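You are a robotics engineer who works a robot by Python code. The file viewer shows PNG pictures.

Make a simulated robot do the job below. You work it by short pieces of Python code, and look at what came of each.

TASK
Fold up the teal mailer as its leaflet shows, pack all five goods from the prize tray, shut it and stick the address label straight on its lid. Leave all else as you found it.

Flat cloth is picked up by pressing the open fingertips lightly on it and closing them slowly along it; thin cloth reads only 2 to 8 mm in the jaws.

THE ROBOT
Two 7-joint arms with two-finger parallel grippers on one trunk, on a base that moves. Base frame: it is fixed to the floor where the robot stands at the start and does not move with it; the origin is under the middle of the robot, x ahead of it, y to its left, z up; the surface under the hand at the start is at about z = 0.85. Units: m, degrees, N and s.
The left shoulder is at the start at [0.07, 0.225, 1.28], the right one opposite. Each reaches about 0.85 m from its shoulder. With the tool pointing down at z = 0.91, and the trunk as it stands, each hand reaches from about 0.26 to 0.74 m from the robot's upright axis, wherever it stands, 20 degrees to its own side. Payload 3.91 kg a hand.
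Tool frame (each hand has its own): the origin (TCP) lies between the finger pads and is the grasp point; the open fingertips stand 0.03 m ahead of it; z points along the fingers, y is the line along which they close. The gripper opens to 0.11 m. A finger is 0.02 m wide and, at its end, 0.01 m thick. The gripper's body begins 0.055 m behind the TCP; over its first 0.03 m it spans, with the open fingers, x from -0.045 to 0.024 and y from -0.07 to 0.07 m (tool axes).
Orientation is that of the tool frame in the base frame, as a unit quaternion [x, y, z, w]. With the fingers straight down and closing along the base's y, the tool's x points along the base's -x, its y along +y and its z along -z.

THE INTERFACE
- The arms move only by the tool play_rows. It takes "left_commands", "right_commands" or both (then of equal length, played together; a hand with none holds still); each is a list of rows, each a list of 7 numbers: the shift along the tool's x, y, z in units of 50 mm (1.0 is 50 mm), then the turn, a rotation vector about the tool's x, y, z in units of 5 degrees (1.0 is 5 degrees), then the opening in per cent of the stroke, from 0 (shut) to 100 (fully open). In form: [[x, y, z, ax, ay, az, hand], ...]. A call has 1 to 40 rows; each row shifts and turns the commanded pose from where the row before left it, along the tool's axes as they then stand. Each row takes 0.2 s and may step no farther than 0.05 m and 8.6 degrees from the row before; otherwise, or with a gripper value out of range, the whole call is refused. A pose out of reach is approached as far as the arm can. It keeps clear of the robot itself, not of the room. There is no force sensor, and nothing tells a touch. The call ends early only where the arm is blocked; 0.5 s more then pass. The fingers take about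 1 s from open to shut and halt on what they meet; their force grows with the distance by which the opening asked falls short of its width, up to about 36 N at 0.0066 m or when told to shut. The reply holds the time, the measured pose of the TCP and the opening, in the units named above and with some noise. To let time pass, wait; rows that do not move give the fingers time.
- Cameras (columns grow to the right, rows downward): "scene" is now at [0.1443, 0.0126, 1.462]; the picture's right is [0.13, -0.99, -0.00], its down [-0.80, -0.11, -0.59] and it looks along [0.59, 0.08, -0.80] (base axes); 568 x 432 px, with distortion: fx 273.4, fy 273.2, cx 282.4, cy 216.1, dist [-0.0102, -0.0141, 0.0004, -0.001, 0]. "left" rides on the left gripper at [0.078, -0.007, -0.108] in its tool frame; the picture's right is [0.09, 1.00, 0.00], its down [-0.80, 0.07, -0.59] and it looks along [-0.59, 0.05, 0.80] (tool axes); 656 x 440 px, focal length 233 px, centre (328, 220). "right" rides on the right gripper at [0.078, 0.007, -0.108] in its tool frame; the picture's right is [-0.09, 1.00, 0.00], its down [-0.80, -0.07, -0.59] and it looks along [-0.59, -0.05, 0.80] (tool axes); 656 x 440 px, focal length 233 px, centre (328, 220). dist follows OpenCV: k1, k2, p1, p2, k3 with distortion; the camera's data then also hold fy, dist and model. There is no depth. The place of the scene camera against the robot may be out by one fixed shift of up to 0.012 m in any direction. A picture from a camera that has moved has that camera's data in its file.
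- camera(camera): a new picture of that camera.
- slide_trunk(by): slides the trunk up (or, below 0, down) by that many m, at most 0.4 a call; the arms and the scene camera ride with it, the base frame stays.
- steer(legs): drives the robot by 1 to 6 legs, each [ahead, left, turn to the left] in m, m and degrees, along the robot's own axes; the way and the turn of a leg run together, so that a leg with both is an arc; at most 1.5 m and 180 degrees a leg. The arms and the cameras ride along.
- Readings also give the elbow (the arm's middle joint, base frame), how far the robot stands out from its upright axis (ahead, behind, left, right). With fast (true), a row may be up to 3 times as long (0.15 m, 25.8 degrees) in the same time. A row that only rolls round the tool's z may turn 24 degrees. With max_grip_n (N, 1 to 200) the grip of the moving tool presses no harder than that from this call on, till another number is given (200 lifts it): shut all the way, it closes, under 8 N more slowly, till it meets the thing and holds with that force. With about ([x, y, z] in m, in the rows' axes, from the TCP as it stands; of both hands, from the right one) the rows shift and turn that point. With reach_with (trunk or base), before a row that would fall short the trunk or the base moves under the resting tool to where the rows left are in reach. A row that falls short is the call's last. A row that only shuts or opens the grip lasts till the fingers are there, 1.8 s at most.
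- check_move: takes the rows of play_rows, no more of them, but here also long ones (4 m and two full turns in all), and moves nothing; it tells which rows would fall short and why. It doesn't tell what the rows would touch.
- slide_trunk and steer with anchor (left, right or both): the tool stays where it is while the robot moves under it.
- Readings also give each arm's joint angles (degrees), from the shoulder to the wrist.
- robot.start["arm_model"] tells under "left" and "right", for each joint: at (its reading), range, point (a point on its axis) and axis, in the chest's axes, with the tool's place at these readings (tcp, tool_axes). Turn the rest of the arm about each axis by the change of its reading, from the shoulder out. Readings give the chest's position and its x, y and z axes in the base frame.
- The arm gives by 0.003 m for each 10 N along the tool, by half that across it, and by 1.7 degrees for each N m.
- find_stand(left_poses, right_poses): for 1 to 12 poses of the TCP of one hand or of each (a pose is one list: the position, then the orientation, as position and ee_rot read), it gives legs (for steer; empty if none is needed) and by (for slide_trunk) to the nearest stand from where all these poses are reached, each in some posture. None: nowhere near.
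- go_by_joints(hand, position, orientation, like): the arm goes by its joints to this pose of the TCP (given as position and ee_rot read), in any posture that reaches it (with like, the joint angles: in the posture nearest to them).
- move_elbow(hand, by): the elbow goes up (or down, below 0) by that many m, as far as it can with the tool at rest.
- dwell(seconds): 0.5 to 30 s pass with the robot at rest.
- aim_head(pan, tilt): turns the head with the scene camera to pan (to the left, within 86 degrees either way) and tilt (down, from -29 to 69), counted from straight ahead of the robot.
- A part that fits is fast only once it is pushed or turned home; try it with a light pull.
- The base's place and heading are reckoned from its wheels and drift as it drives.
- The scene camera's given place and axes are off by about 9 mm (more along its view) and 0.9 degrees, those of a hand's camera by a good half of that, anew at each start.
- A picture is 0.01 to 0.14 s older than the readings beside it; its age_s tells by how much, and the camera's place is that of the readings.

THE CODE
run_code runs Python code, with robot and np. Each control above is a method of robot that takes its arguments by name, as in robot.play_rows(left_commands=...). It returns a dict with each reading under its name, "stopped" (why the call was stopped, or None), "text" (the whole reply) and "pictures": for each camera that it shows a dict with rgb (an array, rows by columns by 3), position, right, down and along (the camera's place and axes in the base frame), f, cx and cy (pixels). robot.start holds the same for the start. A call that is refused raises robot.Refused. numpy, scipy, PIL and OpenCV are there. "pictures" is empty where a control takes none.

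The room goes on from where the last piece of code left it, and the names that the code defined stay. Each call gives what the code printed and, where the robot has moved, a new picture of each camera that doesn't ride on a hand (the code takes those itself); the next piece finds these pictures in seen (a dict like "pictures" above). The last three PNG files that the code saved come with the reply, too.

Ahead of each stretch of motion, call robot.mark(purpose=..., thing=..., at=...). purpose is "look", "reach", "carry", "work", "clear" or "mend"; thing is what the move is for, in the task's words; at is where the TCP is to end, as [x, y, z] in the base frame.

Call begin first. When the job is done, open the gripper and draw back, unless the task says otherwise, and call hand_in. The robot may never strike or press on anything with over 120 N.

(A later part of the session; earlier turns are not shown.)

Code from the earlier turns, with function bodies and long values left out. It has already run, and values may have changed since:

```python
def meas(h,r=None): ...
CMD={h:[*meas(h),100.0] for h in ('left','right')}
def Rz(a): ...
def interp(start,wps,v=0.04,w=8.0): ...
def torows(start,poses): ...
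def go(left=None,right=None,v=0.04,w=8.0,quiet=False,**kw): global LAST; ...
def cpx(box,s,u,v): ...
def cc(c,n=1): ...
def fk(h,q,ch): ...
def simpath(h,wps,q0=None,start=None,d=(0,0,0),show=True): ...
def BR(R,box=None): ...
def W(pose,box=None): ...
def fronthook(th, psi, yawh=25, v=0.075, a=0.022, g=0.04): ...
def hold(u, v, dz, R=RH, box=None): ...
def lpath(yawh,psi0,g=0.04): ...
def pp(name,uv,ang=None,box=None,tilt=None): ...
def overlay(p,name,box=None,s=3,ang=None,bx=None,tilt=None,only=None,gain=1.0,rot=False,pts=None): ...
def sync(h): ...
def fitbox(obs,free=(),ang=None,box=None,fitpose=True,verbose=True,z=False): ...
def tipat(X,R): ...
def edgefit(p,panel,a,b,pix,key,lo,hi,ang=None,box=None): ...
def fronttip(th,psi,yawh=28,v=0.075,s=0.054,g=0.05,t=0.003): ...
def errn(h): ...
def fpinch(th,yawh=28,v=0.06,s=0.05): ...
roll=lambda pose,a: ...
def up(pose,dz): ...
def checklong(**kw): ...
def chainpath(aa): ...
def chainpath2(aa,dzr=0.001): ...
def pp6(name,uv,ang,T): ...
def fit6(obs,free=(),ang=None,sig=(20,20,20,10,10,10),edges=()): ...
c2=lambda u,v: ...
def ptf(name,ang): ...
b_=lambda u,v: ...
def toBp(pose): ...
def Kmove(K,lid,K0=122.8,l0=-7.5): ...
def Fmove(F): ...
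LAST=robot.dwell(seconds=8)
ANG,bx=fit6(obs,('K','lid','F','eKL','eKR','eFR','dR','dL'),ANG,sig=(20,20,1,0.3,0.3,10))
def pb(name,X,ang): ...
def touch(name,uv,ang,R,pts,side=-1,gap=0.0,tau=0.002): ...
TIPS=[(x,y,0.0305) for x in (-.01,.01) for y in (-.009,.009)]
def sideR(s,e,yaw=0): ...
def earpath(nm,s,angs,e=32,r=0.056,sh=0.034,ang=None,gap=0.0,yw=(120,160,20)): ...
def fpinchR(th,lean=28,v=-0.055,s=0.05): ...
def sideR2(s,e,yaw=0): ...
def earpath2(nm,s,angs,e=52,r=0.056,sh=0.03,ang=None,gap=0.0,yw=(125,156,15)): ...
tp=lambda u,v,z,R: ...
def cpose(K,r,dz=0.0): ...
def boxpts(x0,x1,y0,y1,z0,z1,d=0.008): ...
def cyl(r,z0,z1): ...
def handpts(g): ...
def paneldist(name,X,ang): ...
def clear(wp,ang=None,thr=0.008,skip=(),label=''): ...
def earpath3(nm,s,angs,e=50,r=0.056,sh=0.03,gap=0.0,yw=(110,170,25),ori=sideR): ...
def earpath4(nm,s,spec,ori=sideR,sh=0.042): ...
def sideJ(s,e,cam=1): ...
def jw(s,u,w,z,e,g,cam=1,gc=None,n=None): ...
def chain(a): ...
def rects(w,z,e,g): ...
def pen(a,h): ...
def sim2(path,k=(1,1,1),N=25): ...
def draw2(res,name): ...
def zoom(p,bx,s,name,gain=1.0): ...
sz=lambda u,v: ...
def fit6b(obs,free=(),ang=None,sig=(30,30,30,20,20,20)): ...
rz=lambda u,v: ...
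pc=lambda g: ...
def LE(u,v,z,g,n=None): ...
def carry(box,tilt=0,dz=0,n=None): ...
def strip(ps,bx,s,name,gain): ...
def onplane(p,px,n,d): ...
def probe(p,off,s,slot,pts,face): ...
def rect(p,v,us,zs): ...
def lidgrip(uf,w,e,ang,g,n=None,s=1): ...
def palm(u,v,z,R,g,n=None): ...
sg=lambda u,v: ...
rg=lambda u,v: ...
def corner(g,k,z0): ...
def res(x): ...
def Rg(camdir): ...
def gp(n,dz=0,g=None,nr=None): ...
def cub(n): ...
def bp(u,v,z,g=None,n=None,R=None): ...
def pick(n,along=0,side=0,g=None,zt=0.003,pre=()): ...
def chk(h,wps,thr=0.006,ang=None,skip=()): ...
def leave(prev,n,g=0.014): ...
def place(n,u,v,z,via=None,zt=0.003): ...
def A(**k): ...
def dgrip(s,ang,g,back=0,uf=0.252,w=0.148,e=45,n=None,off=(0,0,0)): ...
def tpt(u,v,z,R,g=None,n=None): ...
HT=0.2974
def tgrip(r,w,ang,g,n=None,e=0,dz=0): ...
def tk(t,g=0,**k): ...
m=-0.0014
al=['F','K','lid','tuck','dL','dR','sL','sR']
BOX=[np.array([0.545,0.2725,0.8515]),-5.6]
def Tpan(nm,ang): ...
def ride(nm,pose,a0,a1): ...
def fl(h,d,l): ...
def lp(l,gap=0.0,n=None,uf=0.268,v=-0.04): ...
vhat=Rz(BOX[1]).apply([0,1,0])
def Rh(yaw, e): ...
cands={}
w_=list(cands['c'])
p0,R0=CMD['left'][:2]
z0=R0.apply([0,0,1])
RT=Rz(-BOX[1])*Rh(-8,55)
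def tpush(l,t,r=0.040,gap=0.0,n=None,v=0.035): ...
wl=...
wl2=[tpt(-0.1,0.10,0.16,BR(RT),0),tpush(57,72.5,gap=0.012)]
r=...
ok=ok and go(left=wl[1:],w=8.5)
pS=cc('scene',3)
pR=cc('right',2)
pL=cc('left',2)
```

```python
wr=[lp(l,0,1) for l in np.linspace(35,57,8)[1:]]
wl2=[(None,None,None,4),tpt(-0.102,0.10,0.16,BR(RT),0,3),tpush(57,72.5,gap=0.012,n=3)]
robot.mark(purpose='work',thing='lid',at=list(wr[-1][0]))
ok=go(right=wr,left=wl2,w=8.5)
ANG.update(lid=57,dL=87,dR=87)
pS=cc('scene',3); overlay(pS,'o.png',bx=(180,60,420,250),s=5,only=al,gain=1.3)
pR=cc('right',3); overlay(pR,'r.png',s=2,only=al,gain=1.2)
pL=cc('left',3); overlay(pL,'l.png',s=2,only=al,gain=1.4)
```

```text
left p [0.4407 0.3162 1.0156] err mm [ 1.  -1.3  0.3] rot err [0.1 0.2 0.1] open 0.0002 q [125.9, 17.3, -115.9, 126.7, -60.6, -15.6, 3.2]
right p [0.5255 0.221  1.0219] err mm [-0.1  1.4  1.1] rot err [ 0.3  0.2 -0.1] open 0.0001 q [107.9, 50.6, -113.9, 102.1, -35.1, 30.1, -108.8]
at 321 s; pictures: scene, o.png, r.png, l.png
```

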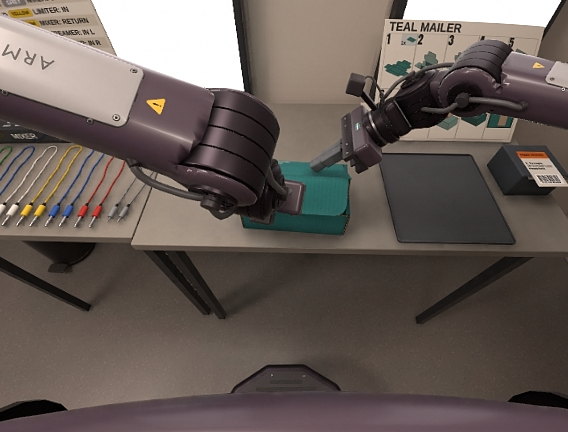

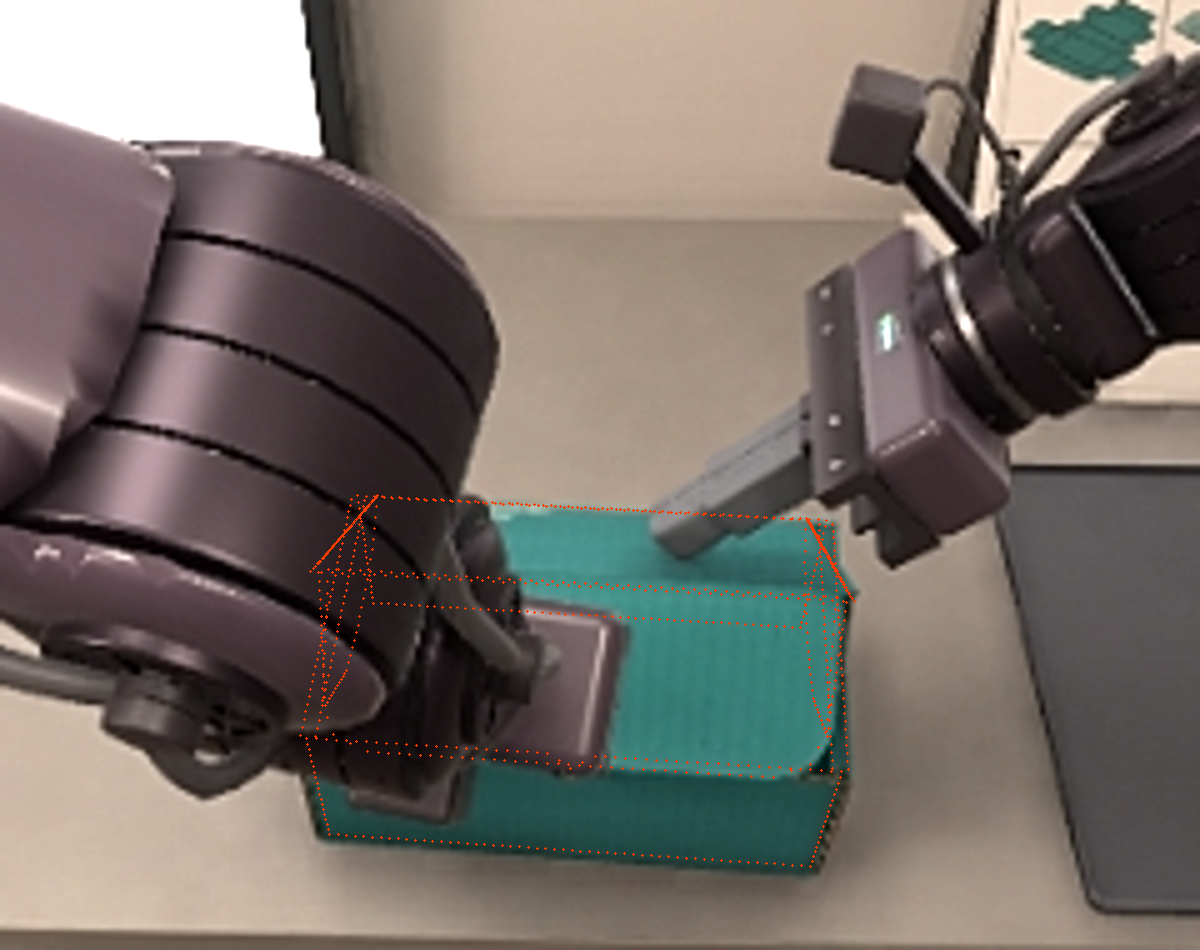

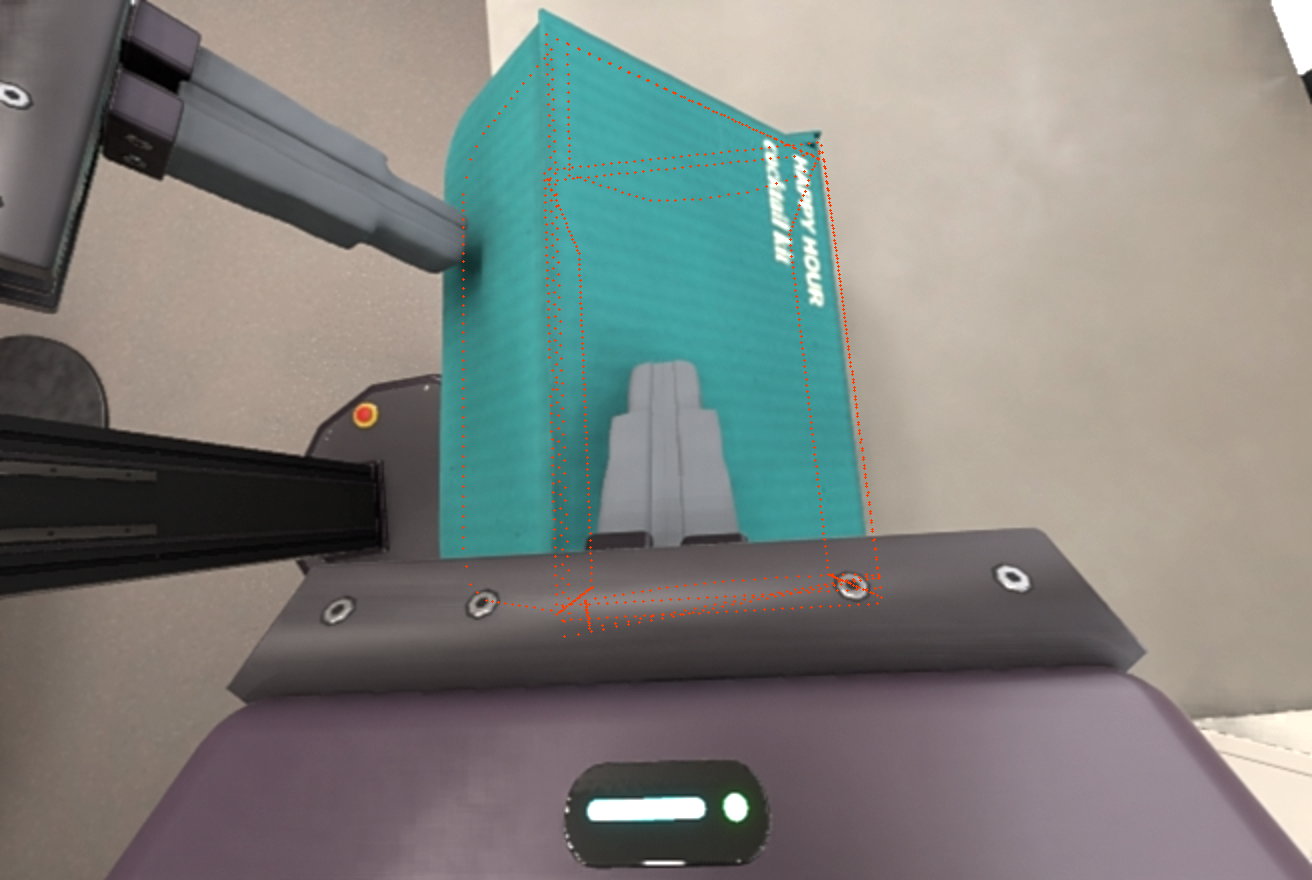

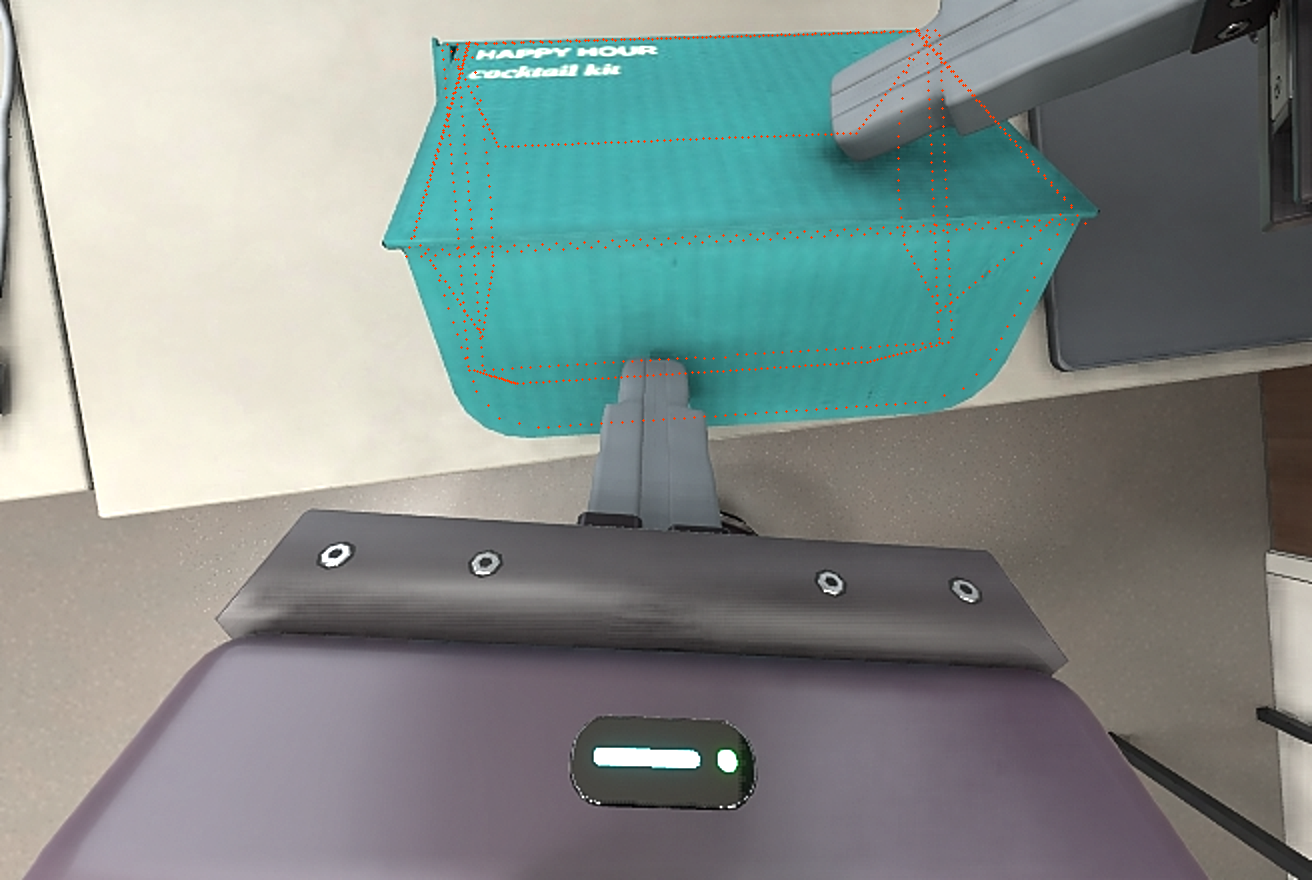

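```python
s5=(180,60)
pS=cc('scene',5); pR=cc('right',5); pL=cc('left',5)
obs=[(pL,'lid',(HT,0.1055,m),c2(385,244)),(pL,'lid',(HT,-0.1055,m),c2(1098,212)),(pL,'oL',(0.075,0.1935,m),c2(435,40)),
(pR,'lid',(HT,0.1055,m),c2(542,11)),(pR,'oL',(0.075,0.1935,m),c2(820,133)),
(pS,'lid',(HT,-0.1055,m),cpx(s5,5,858,595)),(pS,'F',(-0.074,0.1125,-0.0028),cpx(s5,5,324,840)),(pS,'F',(-0.074,-0.1125,-0.0028),cpx(s5,5,815,873))]
te=((HT+0.07,0.08,-0.0028),(HT+0.07,-0.08,-0.0028))
edges=[(pL,'tuck',*te,c2(535,437)),(pL,'tuck',*te,c2(900,412)),(pR,'tuck',*te,c2(441,400)),(pR,'tuck',*te,c2(440,550)),(pS,'tuck',*te,cpx(s5,5,700,774)),
(pR,'K',(0.152,0.1,-0.0028),(0.152,-0.1,-0.0028),c2(866,530)),(pL,'K',(0.152,0.1,-0.0028),(0.152,-0.1,-0.0028),c2(850,31))]
a4,bx4=fit6(obs,free=('lid','tuck'),ang=ANG,edges=edges)
a4,bx4=fit6(obs,free=('lid','tuck','K'),ang=ANG,edges=edges,sig=(20,20,0.3,0.1,0.1,10))
zoom(pS,(230,140,370,250),8,'s.png',1.6)
```

```text
c [0.5402 0.2757 0.8546] roll,pitch [0.6 2.2] yaw -5.5 {'lid': 57.4, 'tuck': 70.5} res [0.3, 0.4, 0.5, 0.5, -0.2, 0.4, 0.8, -0.7, 0.9, 0.6, -0.2, -0.7, -1.1, -0.0, -1.7, 0.3, -0.9, -0.8, 0.3, 0.6, 1.4, 3.5, -0.4]
c [0.5438 0.2748 0.8515] roll,pitch [ 0. -0.] yaw -5.6 {'lid': 54.4, 'tuck': 70.9, 'K': 90.9} res [-0.5, 1.4, 0.6, 0.3, 0.3, 0.6, 1.1, -0.2, 1.3, 1.4, -0.6, -1.0, -0.2, 0.2, -1.9, 0.1, -0.6, -0.9, 0.5, 0.3, 1.4, 3.4, -0.2]
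at 321 s; pictures: s.png
```

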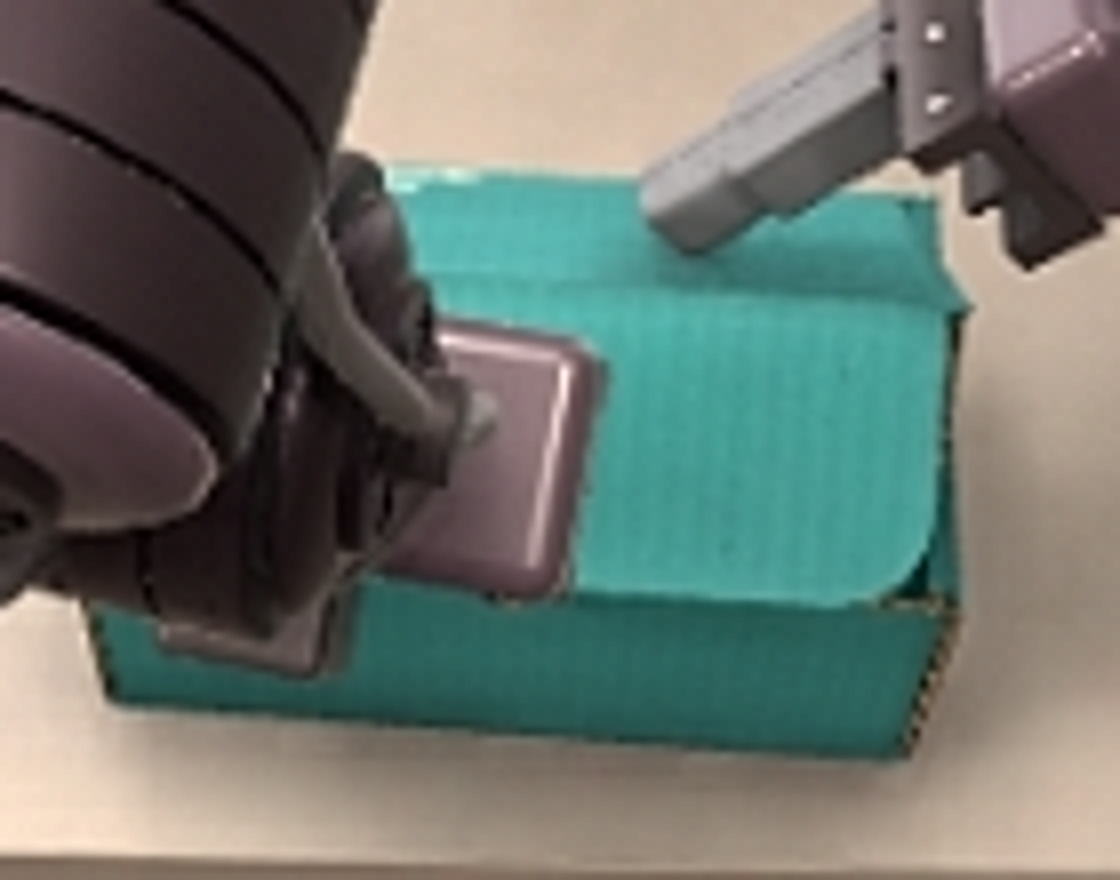

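```python
BOX=[np.array([0.5435,0.2748,0.8515]),-5.6]; ANG.update(lid=54.7,K=90.9,tuck=71)
dR_=CMD['right'][0]-lp(54.7)[0]; print(np.round(dR_*1000,1))
def lp2(l,n=1): w_=lp(l); return (w_[0]+dR_,w_[1],0,n)
def tp2(l,t,n=1,gap=-0.001): return tpush(l,t,gap=gap,n=n,r=0.039)
ts=[71,78,85,92,99,105,110]; ls=np.linspace(54.7,56.5,len(ts))
print(np.round(pb('tuck',[HT+0.07,0,-0.0028],A(lid=56.5,tuck=110)),4))
robot.mark(purpose='work',thing='tuck flap',at=list(tp2(56.5,110)[0]))
ok=go(left=[tp2(l,t) for l,t in zip(ls,ts)],right=[lp2(l) for l in ls])
ANG.update(lid=56.5,tuck=110)
pS=cc('scene',3); overlay(pS,'o.png',bx=(220,130,380,250),s=7,only=al,gain=1.4)
pR=cc('right',3); overlay(pR,'r.png',s=2,only=al,gain=1.2)
pL=cc('left',3); overlay(pL,'l.png',s=3,bx=(160,0,580,280),only=['F','lid','tuck','sL','sR'],gain=1.5)
```

```text
[ 0.6 -2.2 -2.7]
[-0.0664  0.      0.0869]
left p [0.4608 0.3173 0.9872] err mm [-1.1  0.6 -0.6] rot err [0.1 0.2 0.1] open 0.0002 q [122.2, 16.3, -120.0, 122.3, -56.6, -19.1, -1.1]
right p [0.5238 0.2201 1.0194] err mm [0.2 0.3 1.6] rot err [ 0.2  0.2 -0.1] open 0.0001 q [107.6, 50.9, -114.0, 102.6, -34.9, 29.5, -108.9]
at 323 s; pictures: scene, o.png, r.png, l.png
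```

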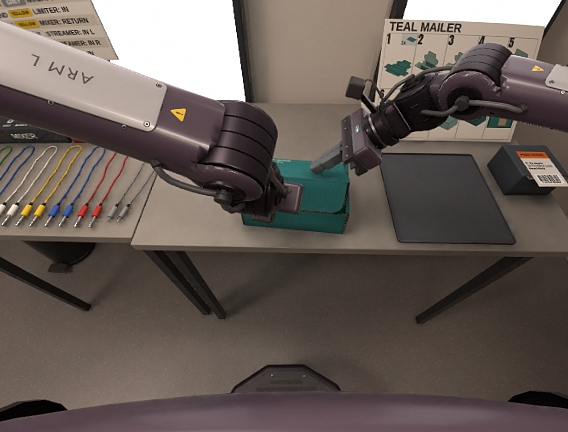

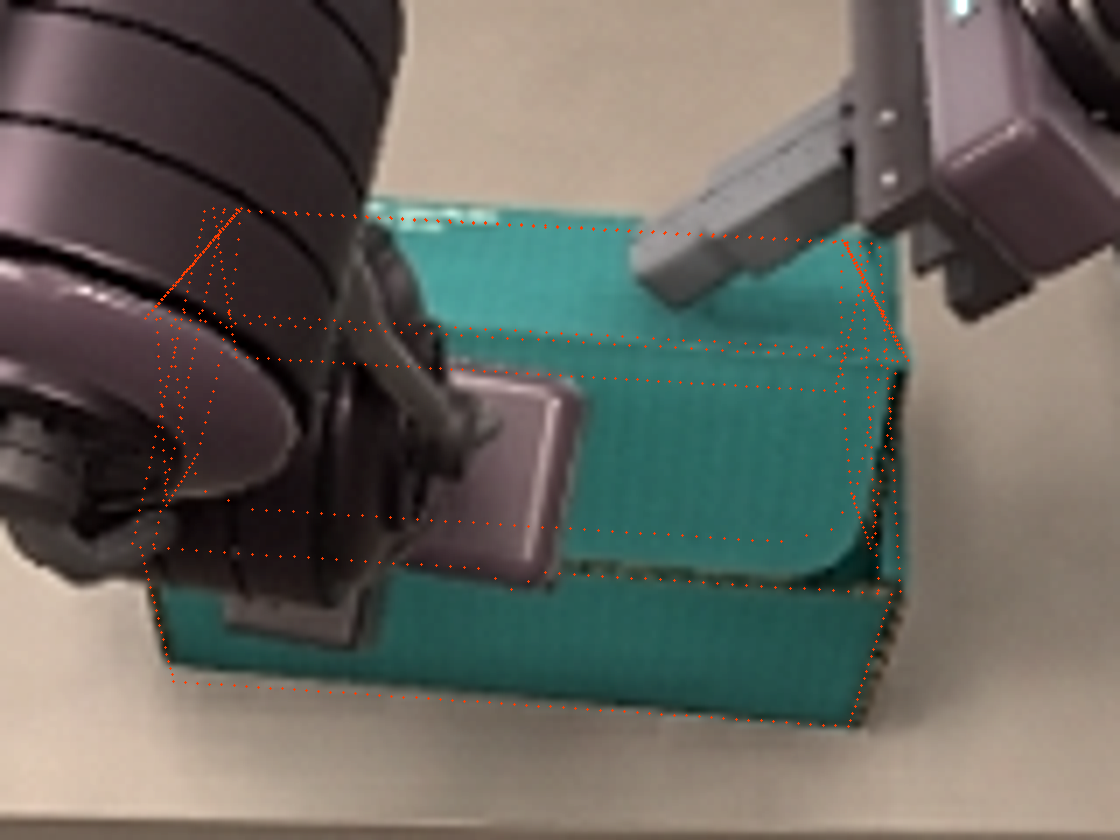

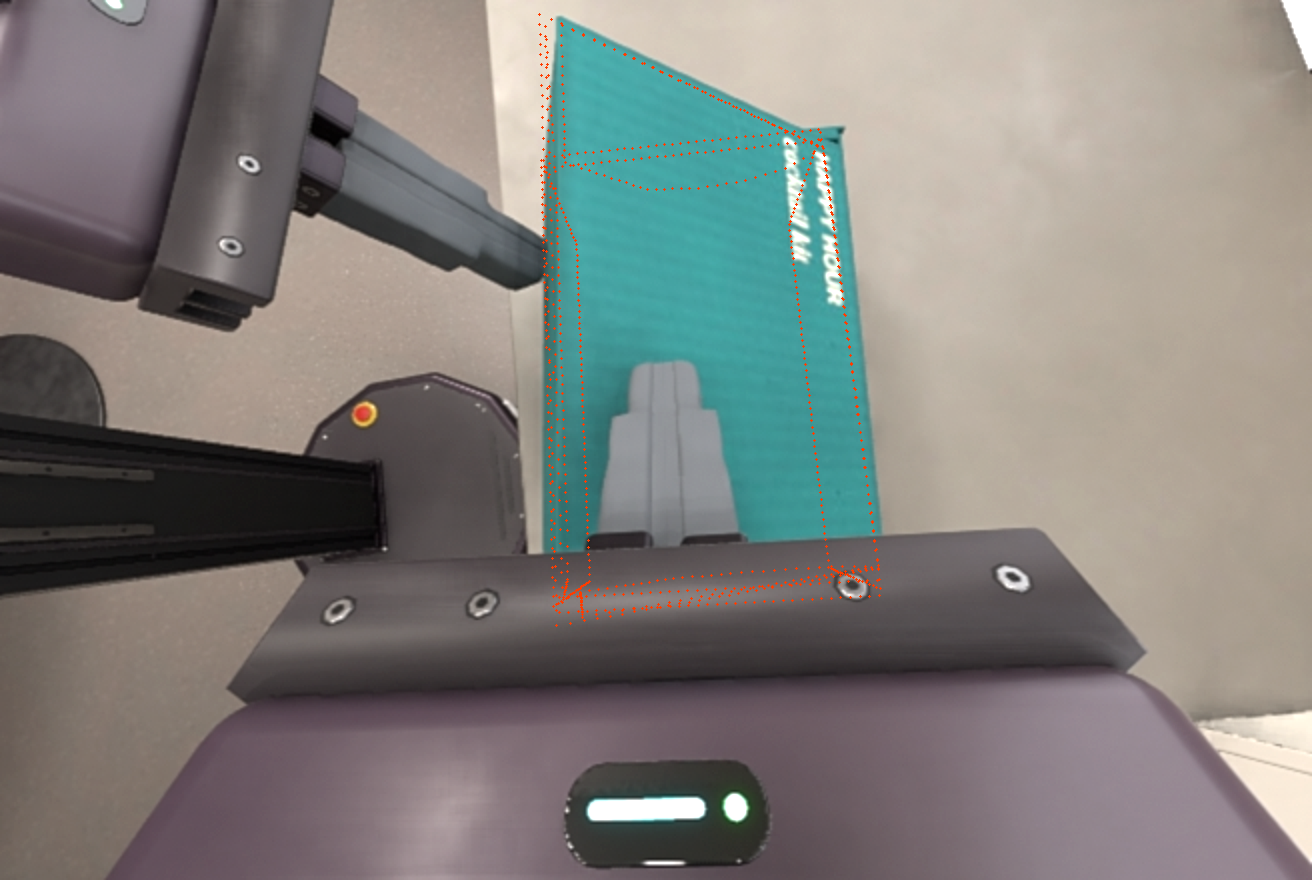

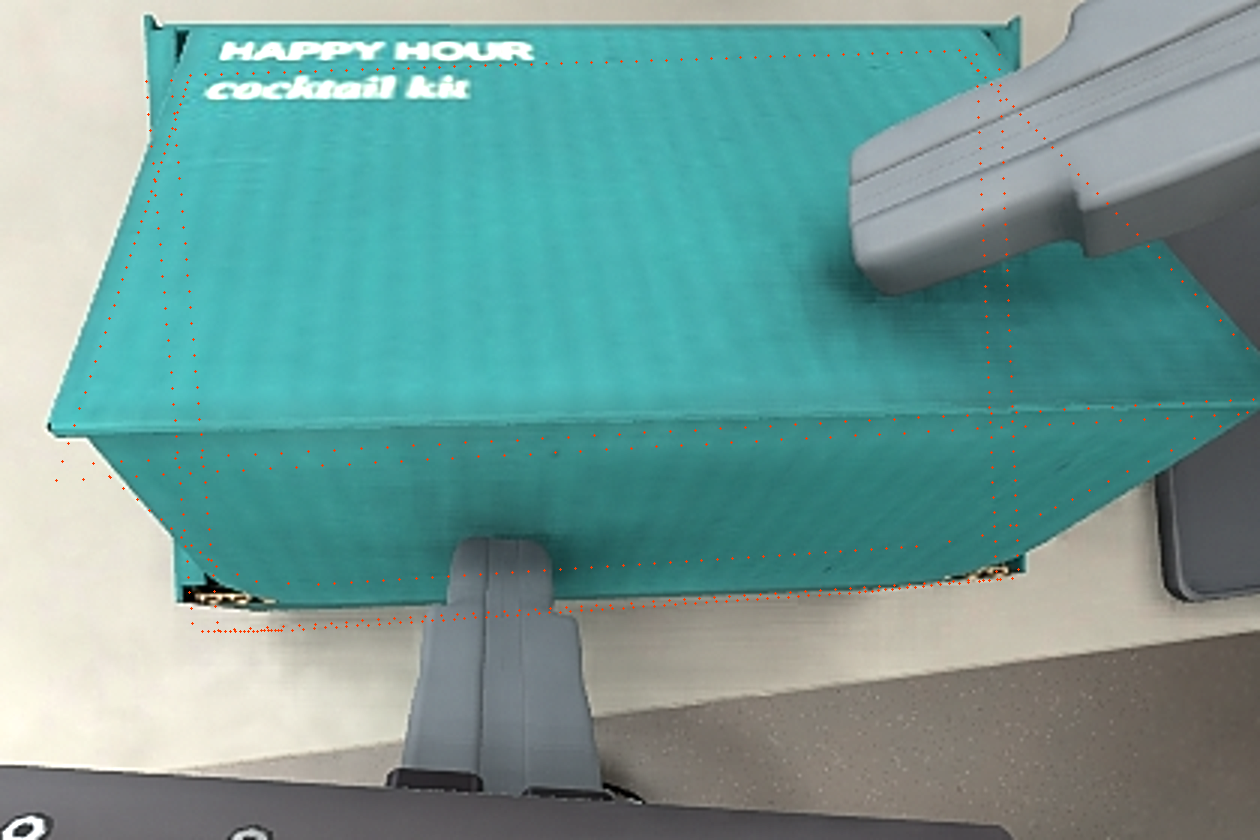

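```python
pS=cc('scene',8); pR=cc('right',5); pL=cc('left',5)
zoom(pS,(290,190,360,245),16,'s.png',2.0); zoom(pL,(205,170,285,215),14,'l.png',1.7); zoom(pL,(450,165,520,210),14,'l2.png',1.7)
l3=(160,0); s7=(220,130)
obs=[(pL,'lid',(HT,0.1055,m),cpx(l3,3,50,428)),(pL,'oL',(0.075,0.1935,m),cpx(l3,3,147,17)),(pL,'oR',(0.075,-0.1935,m),cpx(l3,3,1018,18)),(pL,'oL',(-0.075,0.1935,m),cpx(l3,3,179,601)),(pL,'oR',(-0.075,-0.1935,m),cpx(l3,3,1026,571)),
(pR,'lid',(HT,0.1055,m),c2(559,17)),(pR,'oL',(0.075,0.1935,m),c2(845,128)),
(pS,'lid',(HT,-0.1055,m),cpx(s7,7,909,368)),(pS,'F',(-0.074,0.1125,-0.0028),cpx(s7,7,172,661)),(pS,'F',(-0.074,-0.1125,-0.0028),cpx(s7,7,856,727))]
edges=[(pL,'tuck',*te,cpx(l3,3,300,608)),(pL,'tuck',*te,cpx(l3,3,900,584)),(pS,'tuck',*te,cpx(s7,7,640,566)),(pS,'tuck',*te,cpx(s7,7,780,577)),
(pR,'K',(0.152,0.1,-0.0028),(0.152,-0.1,-0.0028),c2(881,525)),(pL,'K',(0.152,0.1,-0.0028),(0.152,-0.1,-0.0028),cpx(l3,3,700,24)),(pL,'lid',(HT,0.1,m),(HT,-0.1,m),cpx(l3,3,1100,412))]
a4,bx4=fit6(obs,free=('lid','tuck','K'),ang=ANG,edges=edges)
print(np.round(pb('tuck',[HT+0.07,0,-0.0028],a4),4))
a4,bx4=fit6(obs,free=('lid','tuck','K'),ang=ANG,edges=edges,sig=(20,20,0.3,0.1,0.1,10))
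print(np.round(pb('tuck',[HT+0.07,0,-0.0028],a4),4))
```

```text
c [0.5487 0.2731 0.8535] roll,pitch [0.2 0.8] yaw -7.2 {'lid': 59.1, 'tuck': 100.5, 'K': 91.1} res [0.1, 3.5, 1.1, 0.0, -0.8, 0.8, 0.4, 0.1, 0.2, 0.0, 0.7, -1.3, 1.5, 0.1, 0.3, -0.5, -0.0, 0.0, -1.4, -0.5, 0.2, -0.6, 1.1, 0.9, 3.4, 0.2, -0.2]
[-0.0782  0.      0.083 ]
c [0.5501 0.2729 0.852 ] roll,pitch [ 0. -0.] yaw -7.2 {'lid': 58.0, 'tuck': 100.5, 'K': 91.4} res [0.1, 3.6, 1.4, 0.5, -1.1, 0.5, 1.7, -0.1, -2.1, -0.1, 1.1, -0.8, 1.5, 0.6, 0.1, -0.6, 0.3, 0.2, -1.6, -0.5, 0.2, -0.6, 1.1, 0.9, 3.3, -0.2, -0.1]
[-0.0784  0.      0.0853]
at 323 s; pictures: s.png, l.png, l2.png
```

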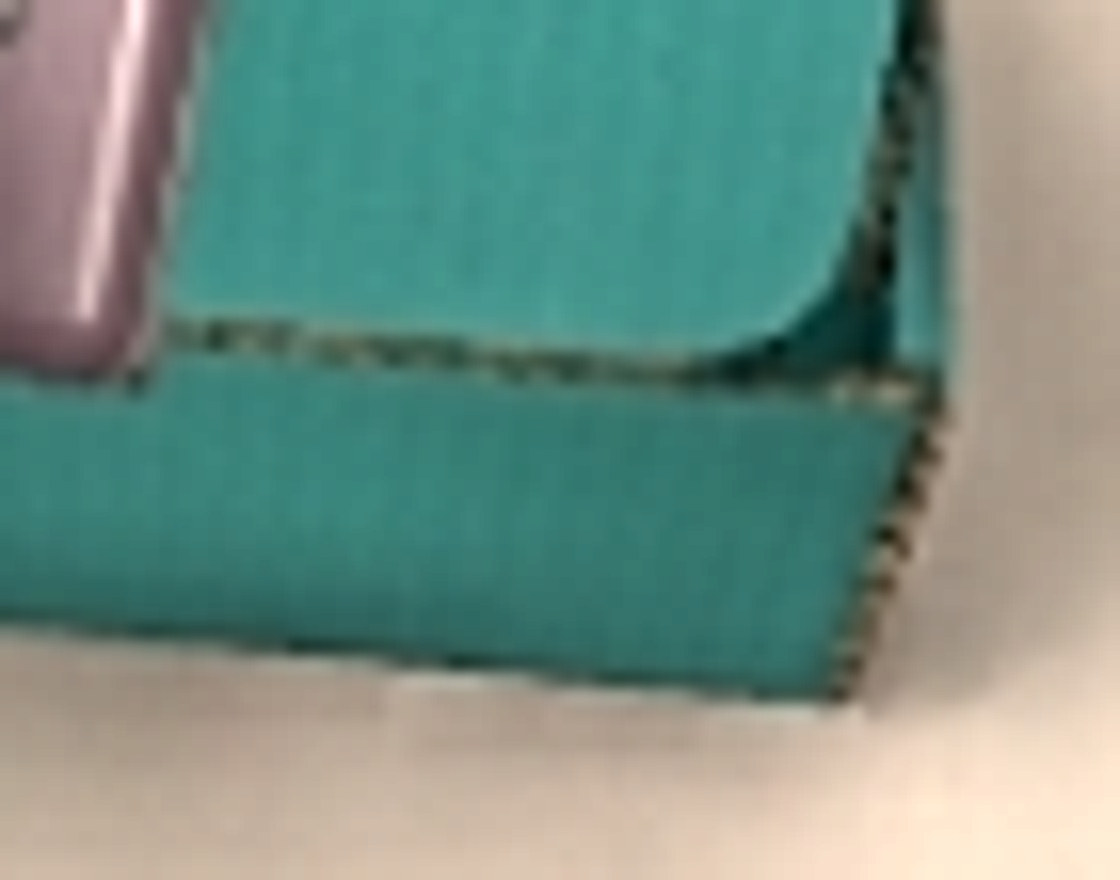

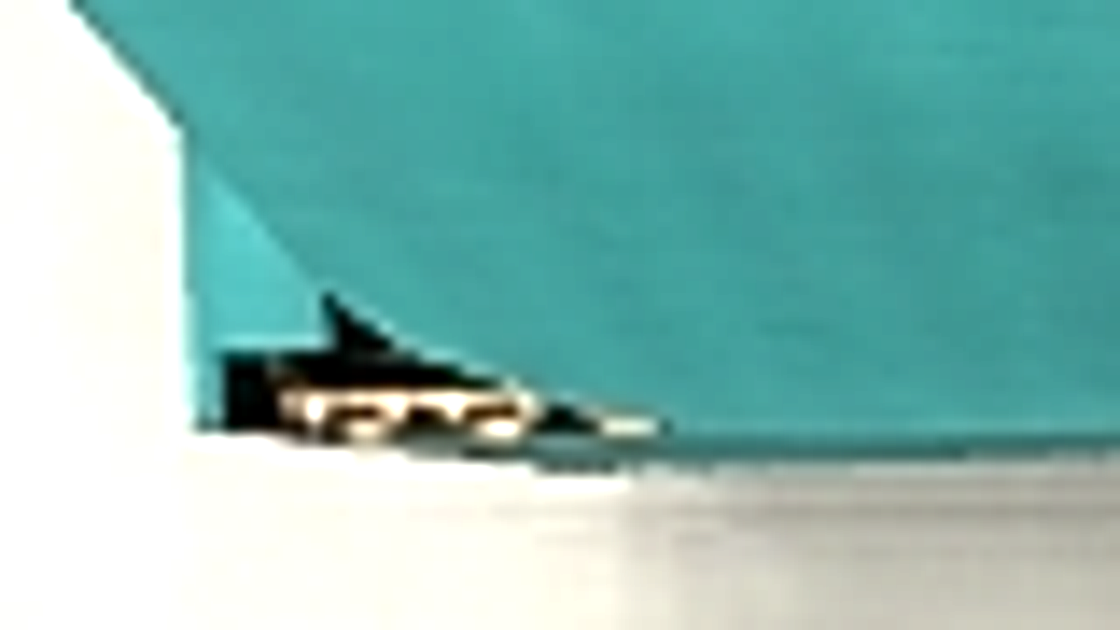

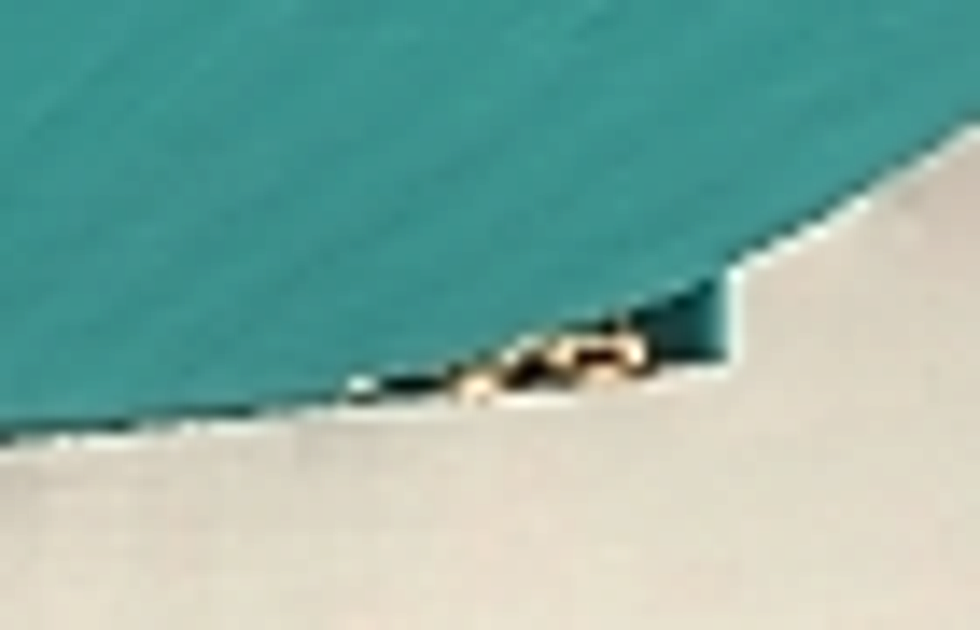

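```python
BOX=[np.array([0.5495,0.273,0.852]),-7.2]; ANG.update(lid=58.3,K=91.3,tuck=100.5)
uhat=Rz(BOX[1]).apply([1,0,0]); vhat=Rz(BOX[1]).apply([0,1,0])
for h in ('left','right'): clear((*meas(h),0),thr=0.01,label=h)
tgt=CMD['left'][0]+0.0085*uhat+[0,0,-0.0005]
robot.mark(purpose='work',thing='tuck flap',at=list(tgt))
go(left=[(tgt,None,0,3)])
ANG['tuck']=112
pS=cc('scene',5); overlay(pS,'o.png',bx=(220,130,380,250),s=7,only=al,gain=1.4)
pR=cc('right',3); overlay(pR,'r.png',s=2,only=al,gain=1.2)
pL=cc('left',3); overlay(pL,'l.png',s=3,bx=(160,0,580,280),only=['F','lid','tuck','sL','sR'],gain=1.5)
```

```text
left [-0.077  0.031  0.111] ['tips-tuck 0']
right [-0.019 -0.034  0.146] ['tips-lid 1']
left p [0.4697 0.3163 0.9873] err mm [-0.7  0.7 -0. ] rot err [0.2 0.3 0.2] open 0.0002 q [121.7, 16.4, -120.2, 120.8, -55.9, -18.7, -2.8]
right p [0.5242 0.2203 1.0195] err mm [0.6 0.5 1.7] rot err [ 0.3  0.1 -0.1] open 0.0001 q [107.6, 50.8, -114.0, 102.6, -34.8, 29.5, -108.9]
at 324 s; pictures: scene, o.png, r.png, l.png
```

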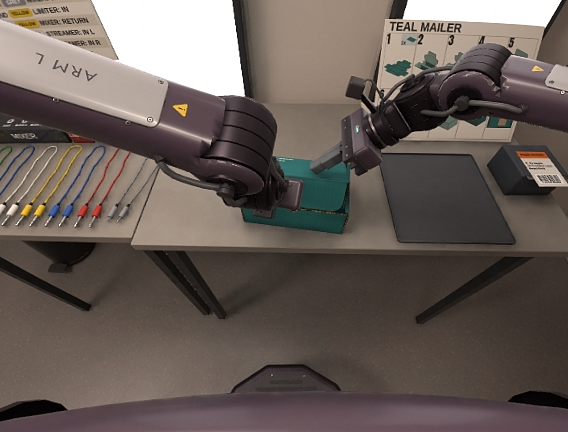

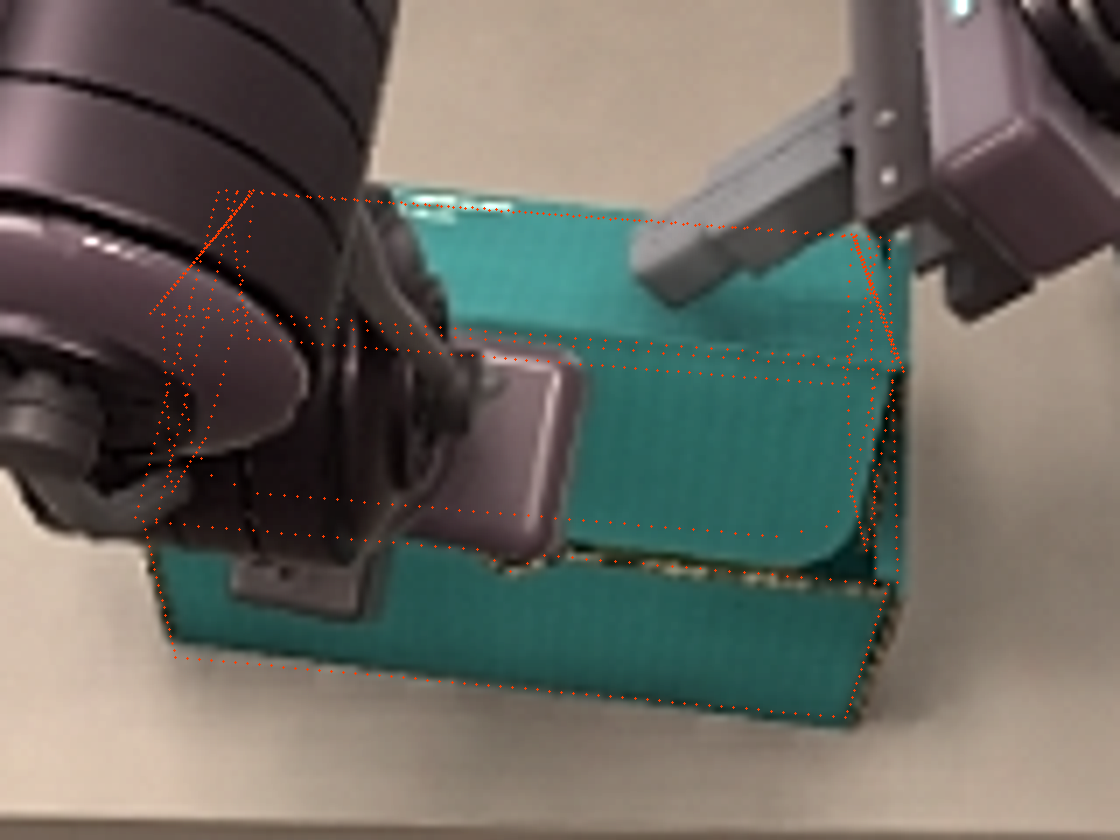

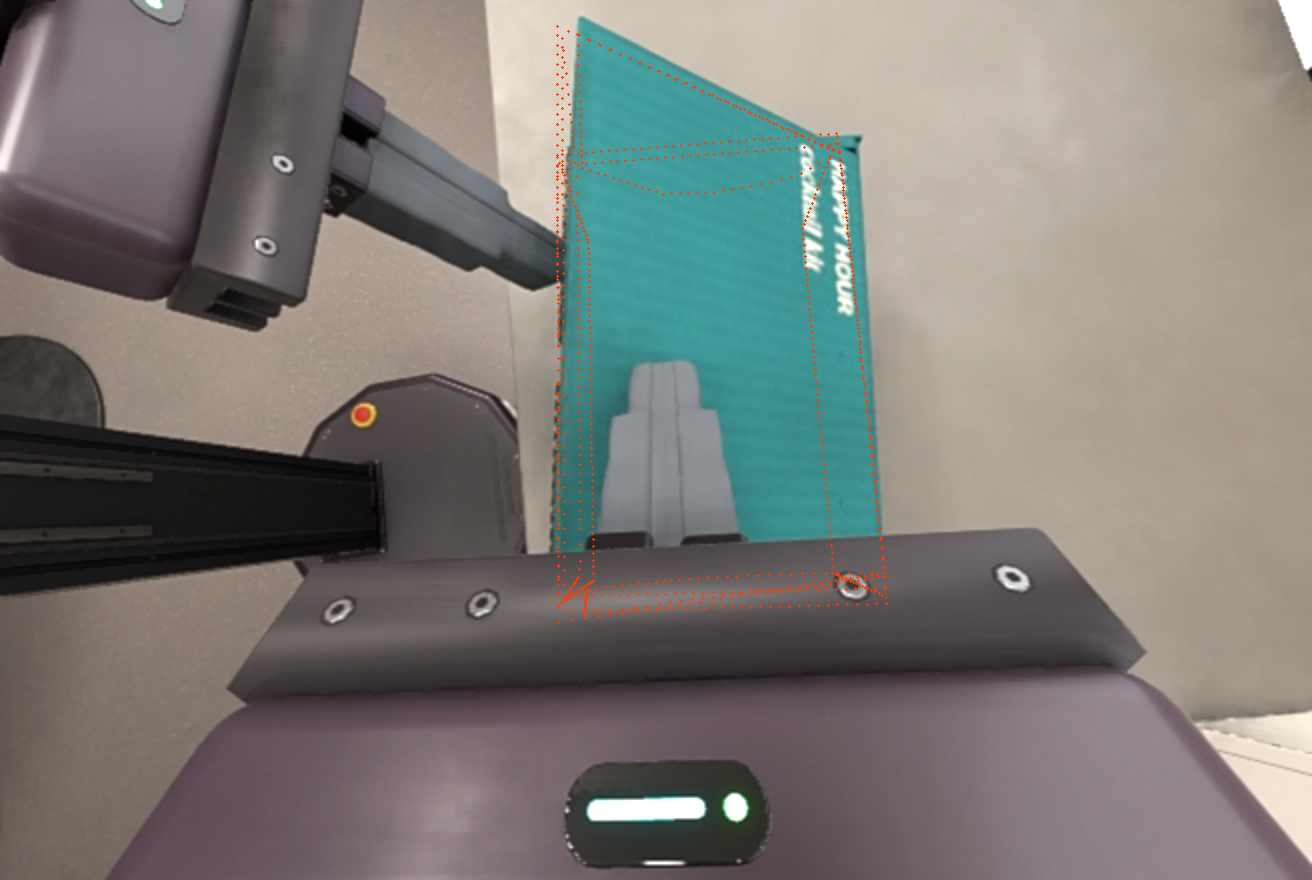

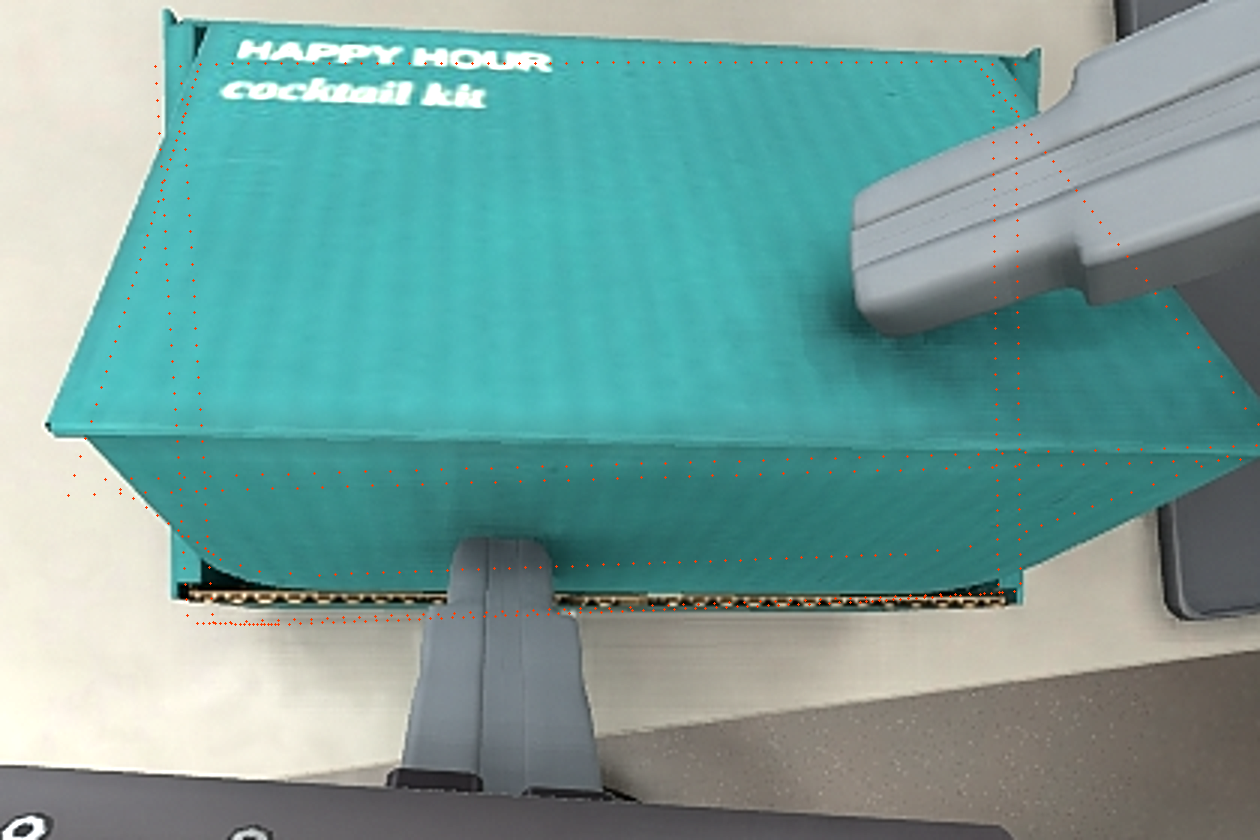

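```python
pS=cc('scene',8); pR=cc('right',5); pL=cc('left',5)
zoom(pS,(290,190,360,245),16,'s.png',2.0); zoom(pL,(205,170,285,215),14,'l.png',1.7); zoom(pL,(440,170,510,215),14,'l2.png',1.7)
obs=[(pL,'lid',(HT,0.1055,m),cpx(l3,3,48,428)),(pL,'oL',(0.075,0.1935,m),cpx(l3,3,166,12)),(pL,'oR',(0.075,-0.1935,m),cpx(l3,3,1039,49)),(pL,'oL',(-0.075,0.1935,m),cpx(l3,3,174,597)),(pL,'oR',(-0.075,-0.1935,m),cpx(l3,3,1021,603)),
(pR,'lid',(HT,0.1055,m),c2(581,17)),(pR,'oL',(0.075,0.1935,m),c2(862,136)),
(pS,'lid',(HT,-0.1055,m),cpx(s7,7,906,372)),(pS,'F',(-0.074,0.1125,-0.0028),cpx(s7,7,175,639)),(pS,'F',(-0.074,-0.1125,-0.0028),cpx(s7,7,851,726))]
edges=[(pL,'tuck',*te,cpx(l3,3,300,590)),(pL,'tuck',*te,cpx(l3,3,900,593)),(pS,'tuck',*te,cpx(s7,7,640,548)),(pS,'tuck',*te,cpx(s7,7,780,563)),
(pL,'K',(0.152,0.1,-0.0028),(0.152,-0.1,-0.0028),cpx(l3,3,700,40)),(pL,'lid',(HT,0.1,m),(HT,-0.1,m),cpx(l3,3,1100,450)),(pL,'F',(-0.152,0.1,m),(-0.152,-0.1,m),cpx(l3,3,800,602)),(pS,'F',(-0.152,0.1,m),(-0.152,-0.1,m),cpx(s7,7,770,579))]
a4,bx4=fit6(obs,free=('lid','tuck','K','F'),ang=ANG,edges=edges,sig=(20,20,0.3,0.1,0.1,10))
print(np.round(pb('tuck',[HT+0.07,0,-0.0028],a4),4),np.round(pb('F',[-0.152,0,0],a4),4))
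```

```text
c [0.5528 0.2709 0.8521] roll,pitch [-0.  0.] yaw -9.7 {'lid': 59.2, 'tuck': 104.2, 'K': 90.6, 'F': 89.1} res [-0.1, 1.7, 1.1, -0.2, -0.9, 0.3, 1.4, 0.3, -0.8, -0.2, 0.5, -0.7, 0.5, 0.9, 0.2, -0.6, -0.1, 0.5, -1.5, 0.2, 0.0, -0.2, 0.5, 0.2, 1.2, -0.1, -0.0, 0.0]
[-0.0731  0.      0.083 ] [-0.0738  0.      0.0766]
at 324 s; pictures: s.png, l.png, l2.png
```

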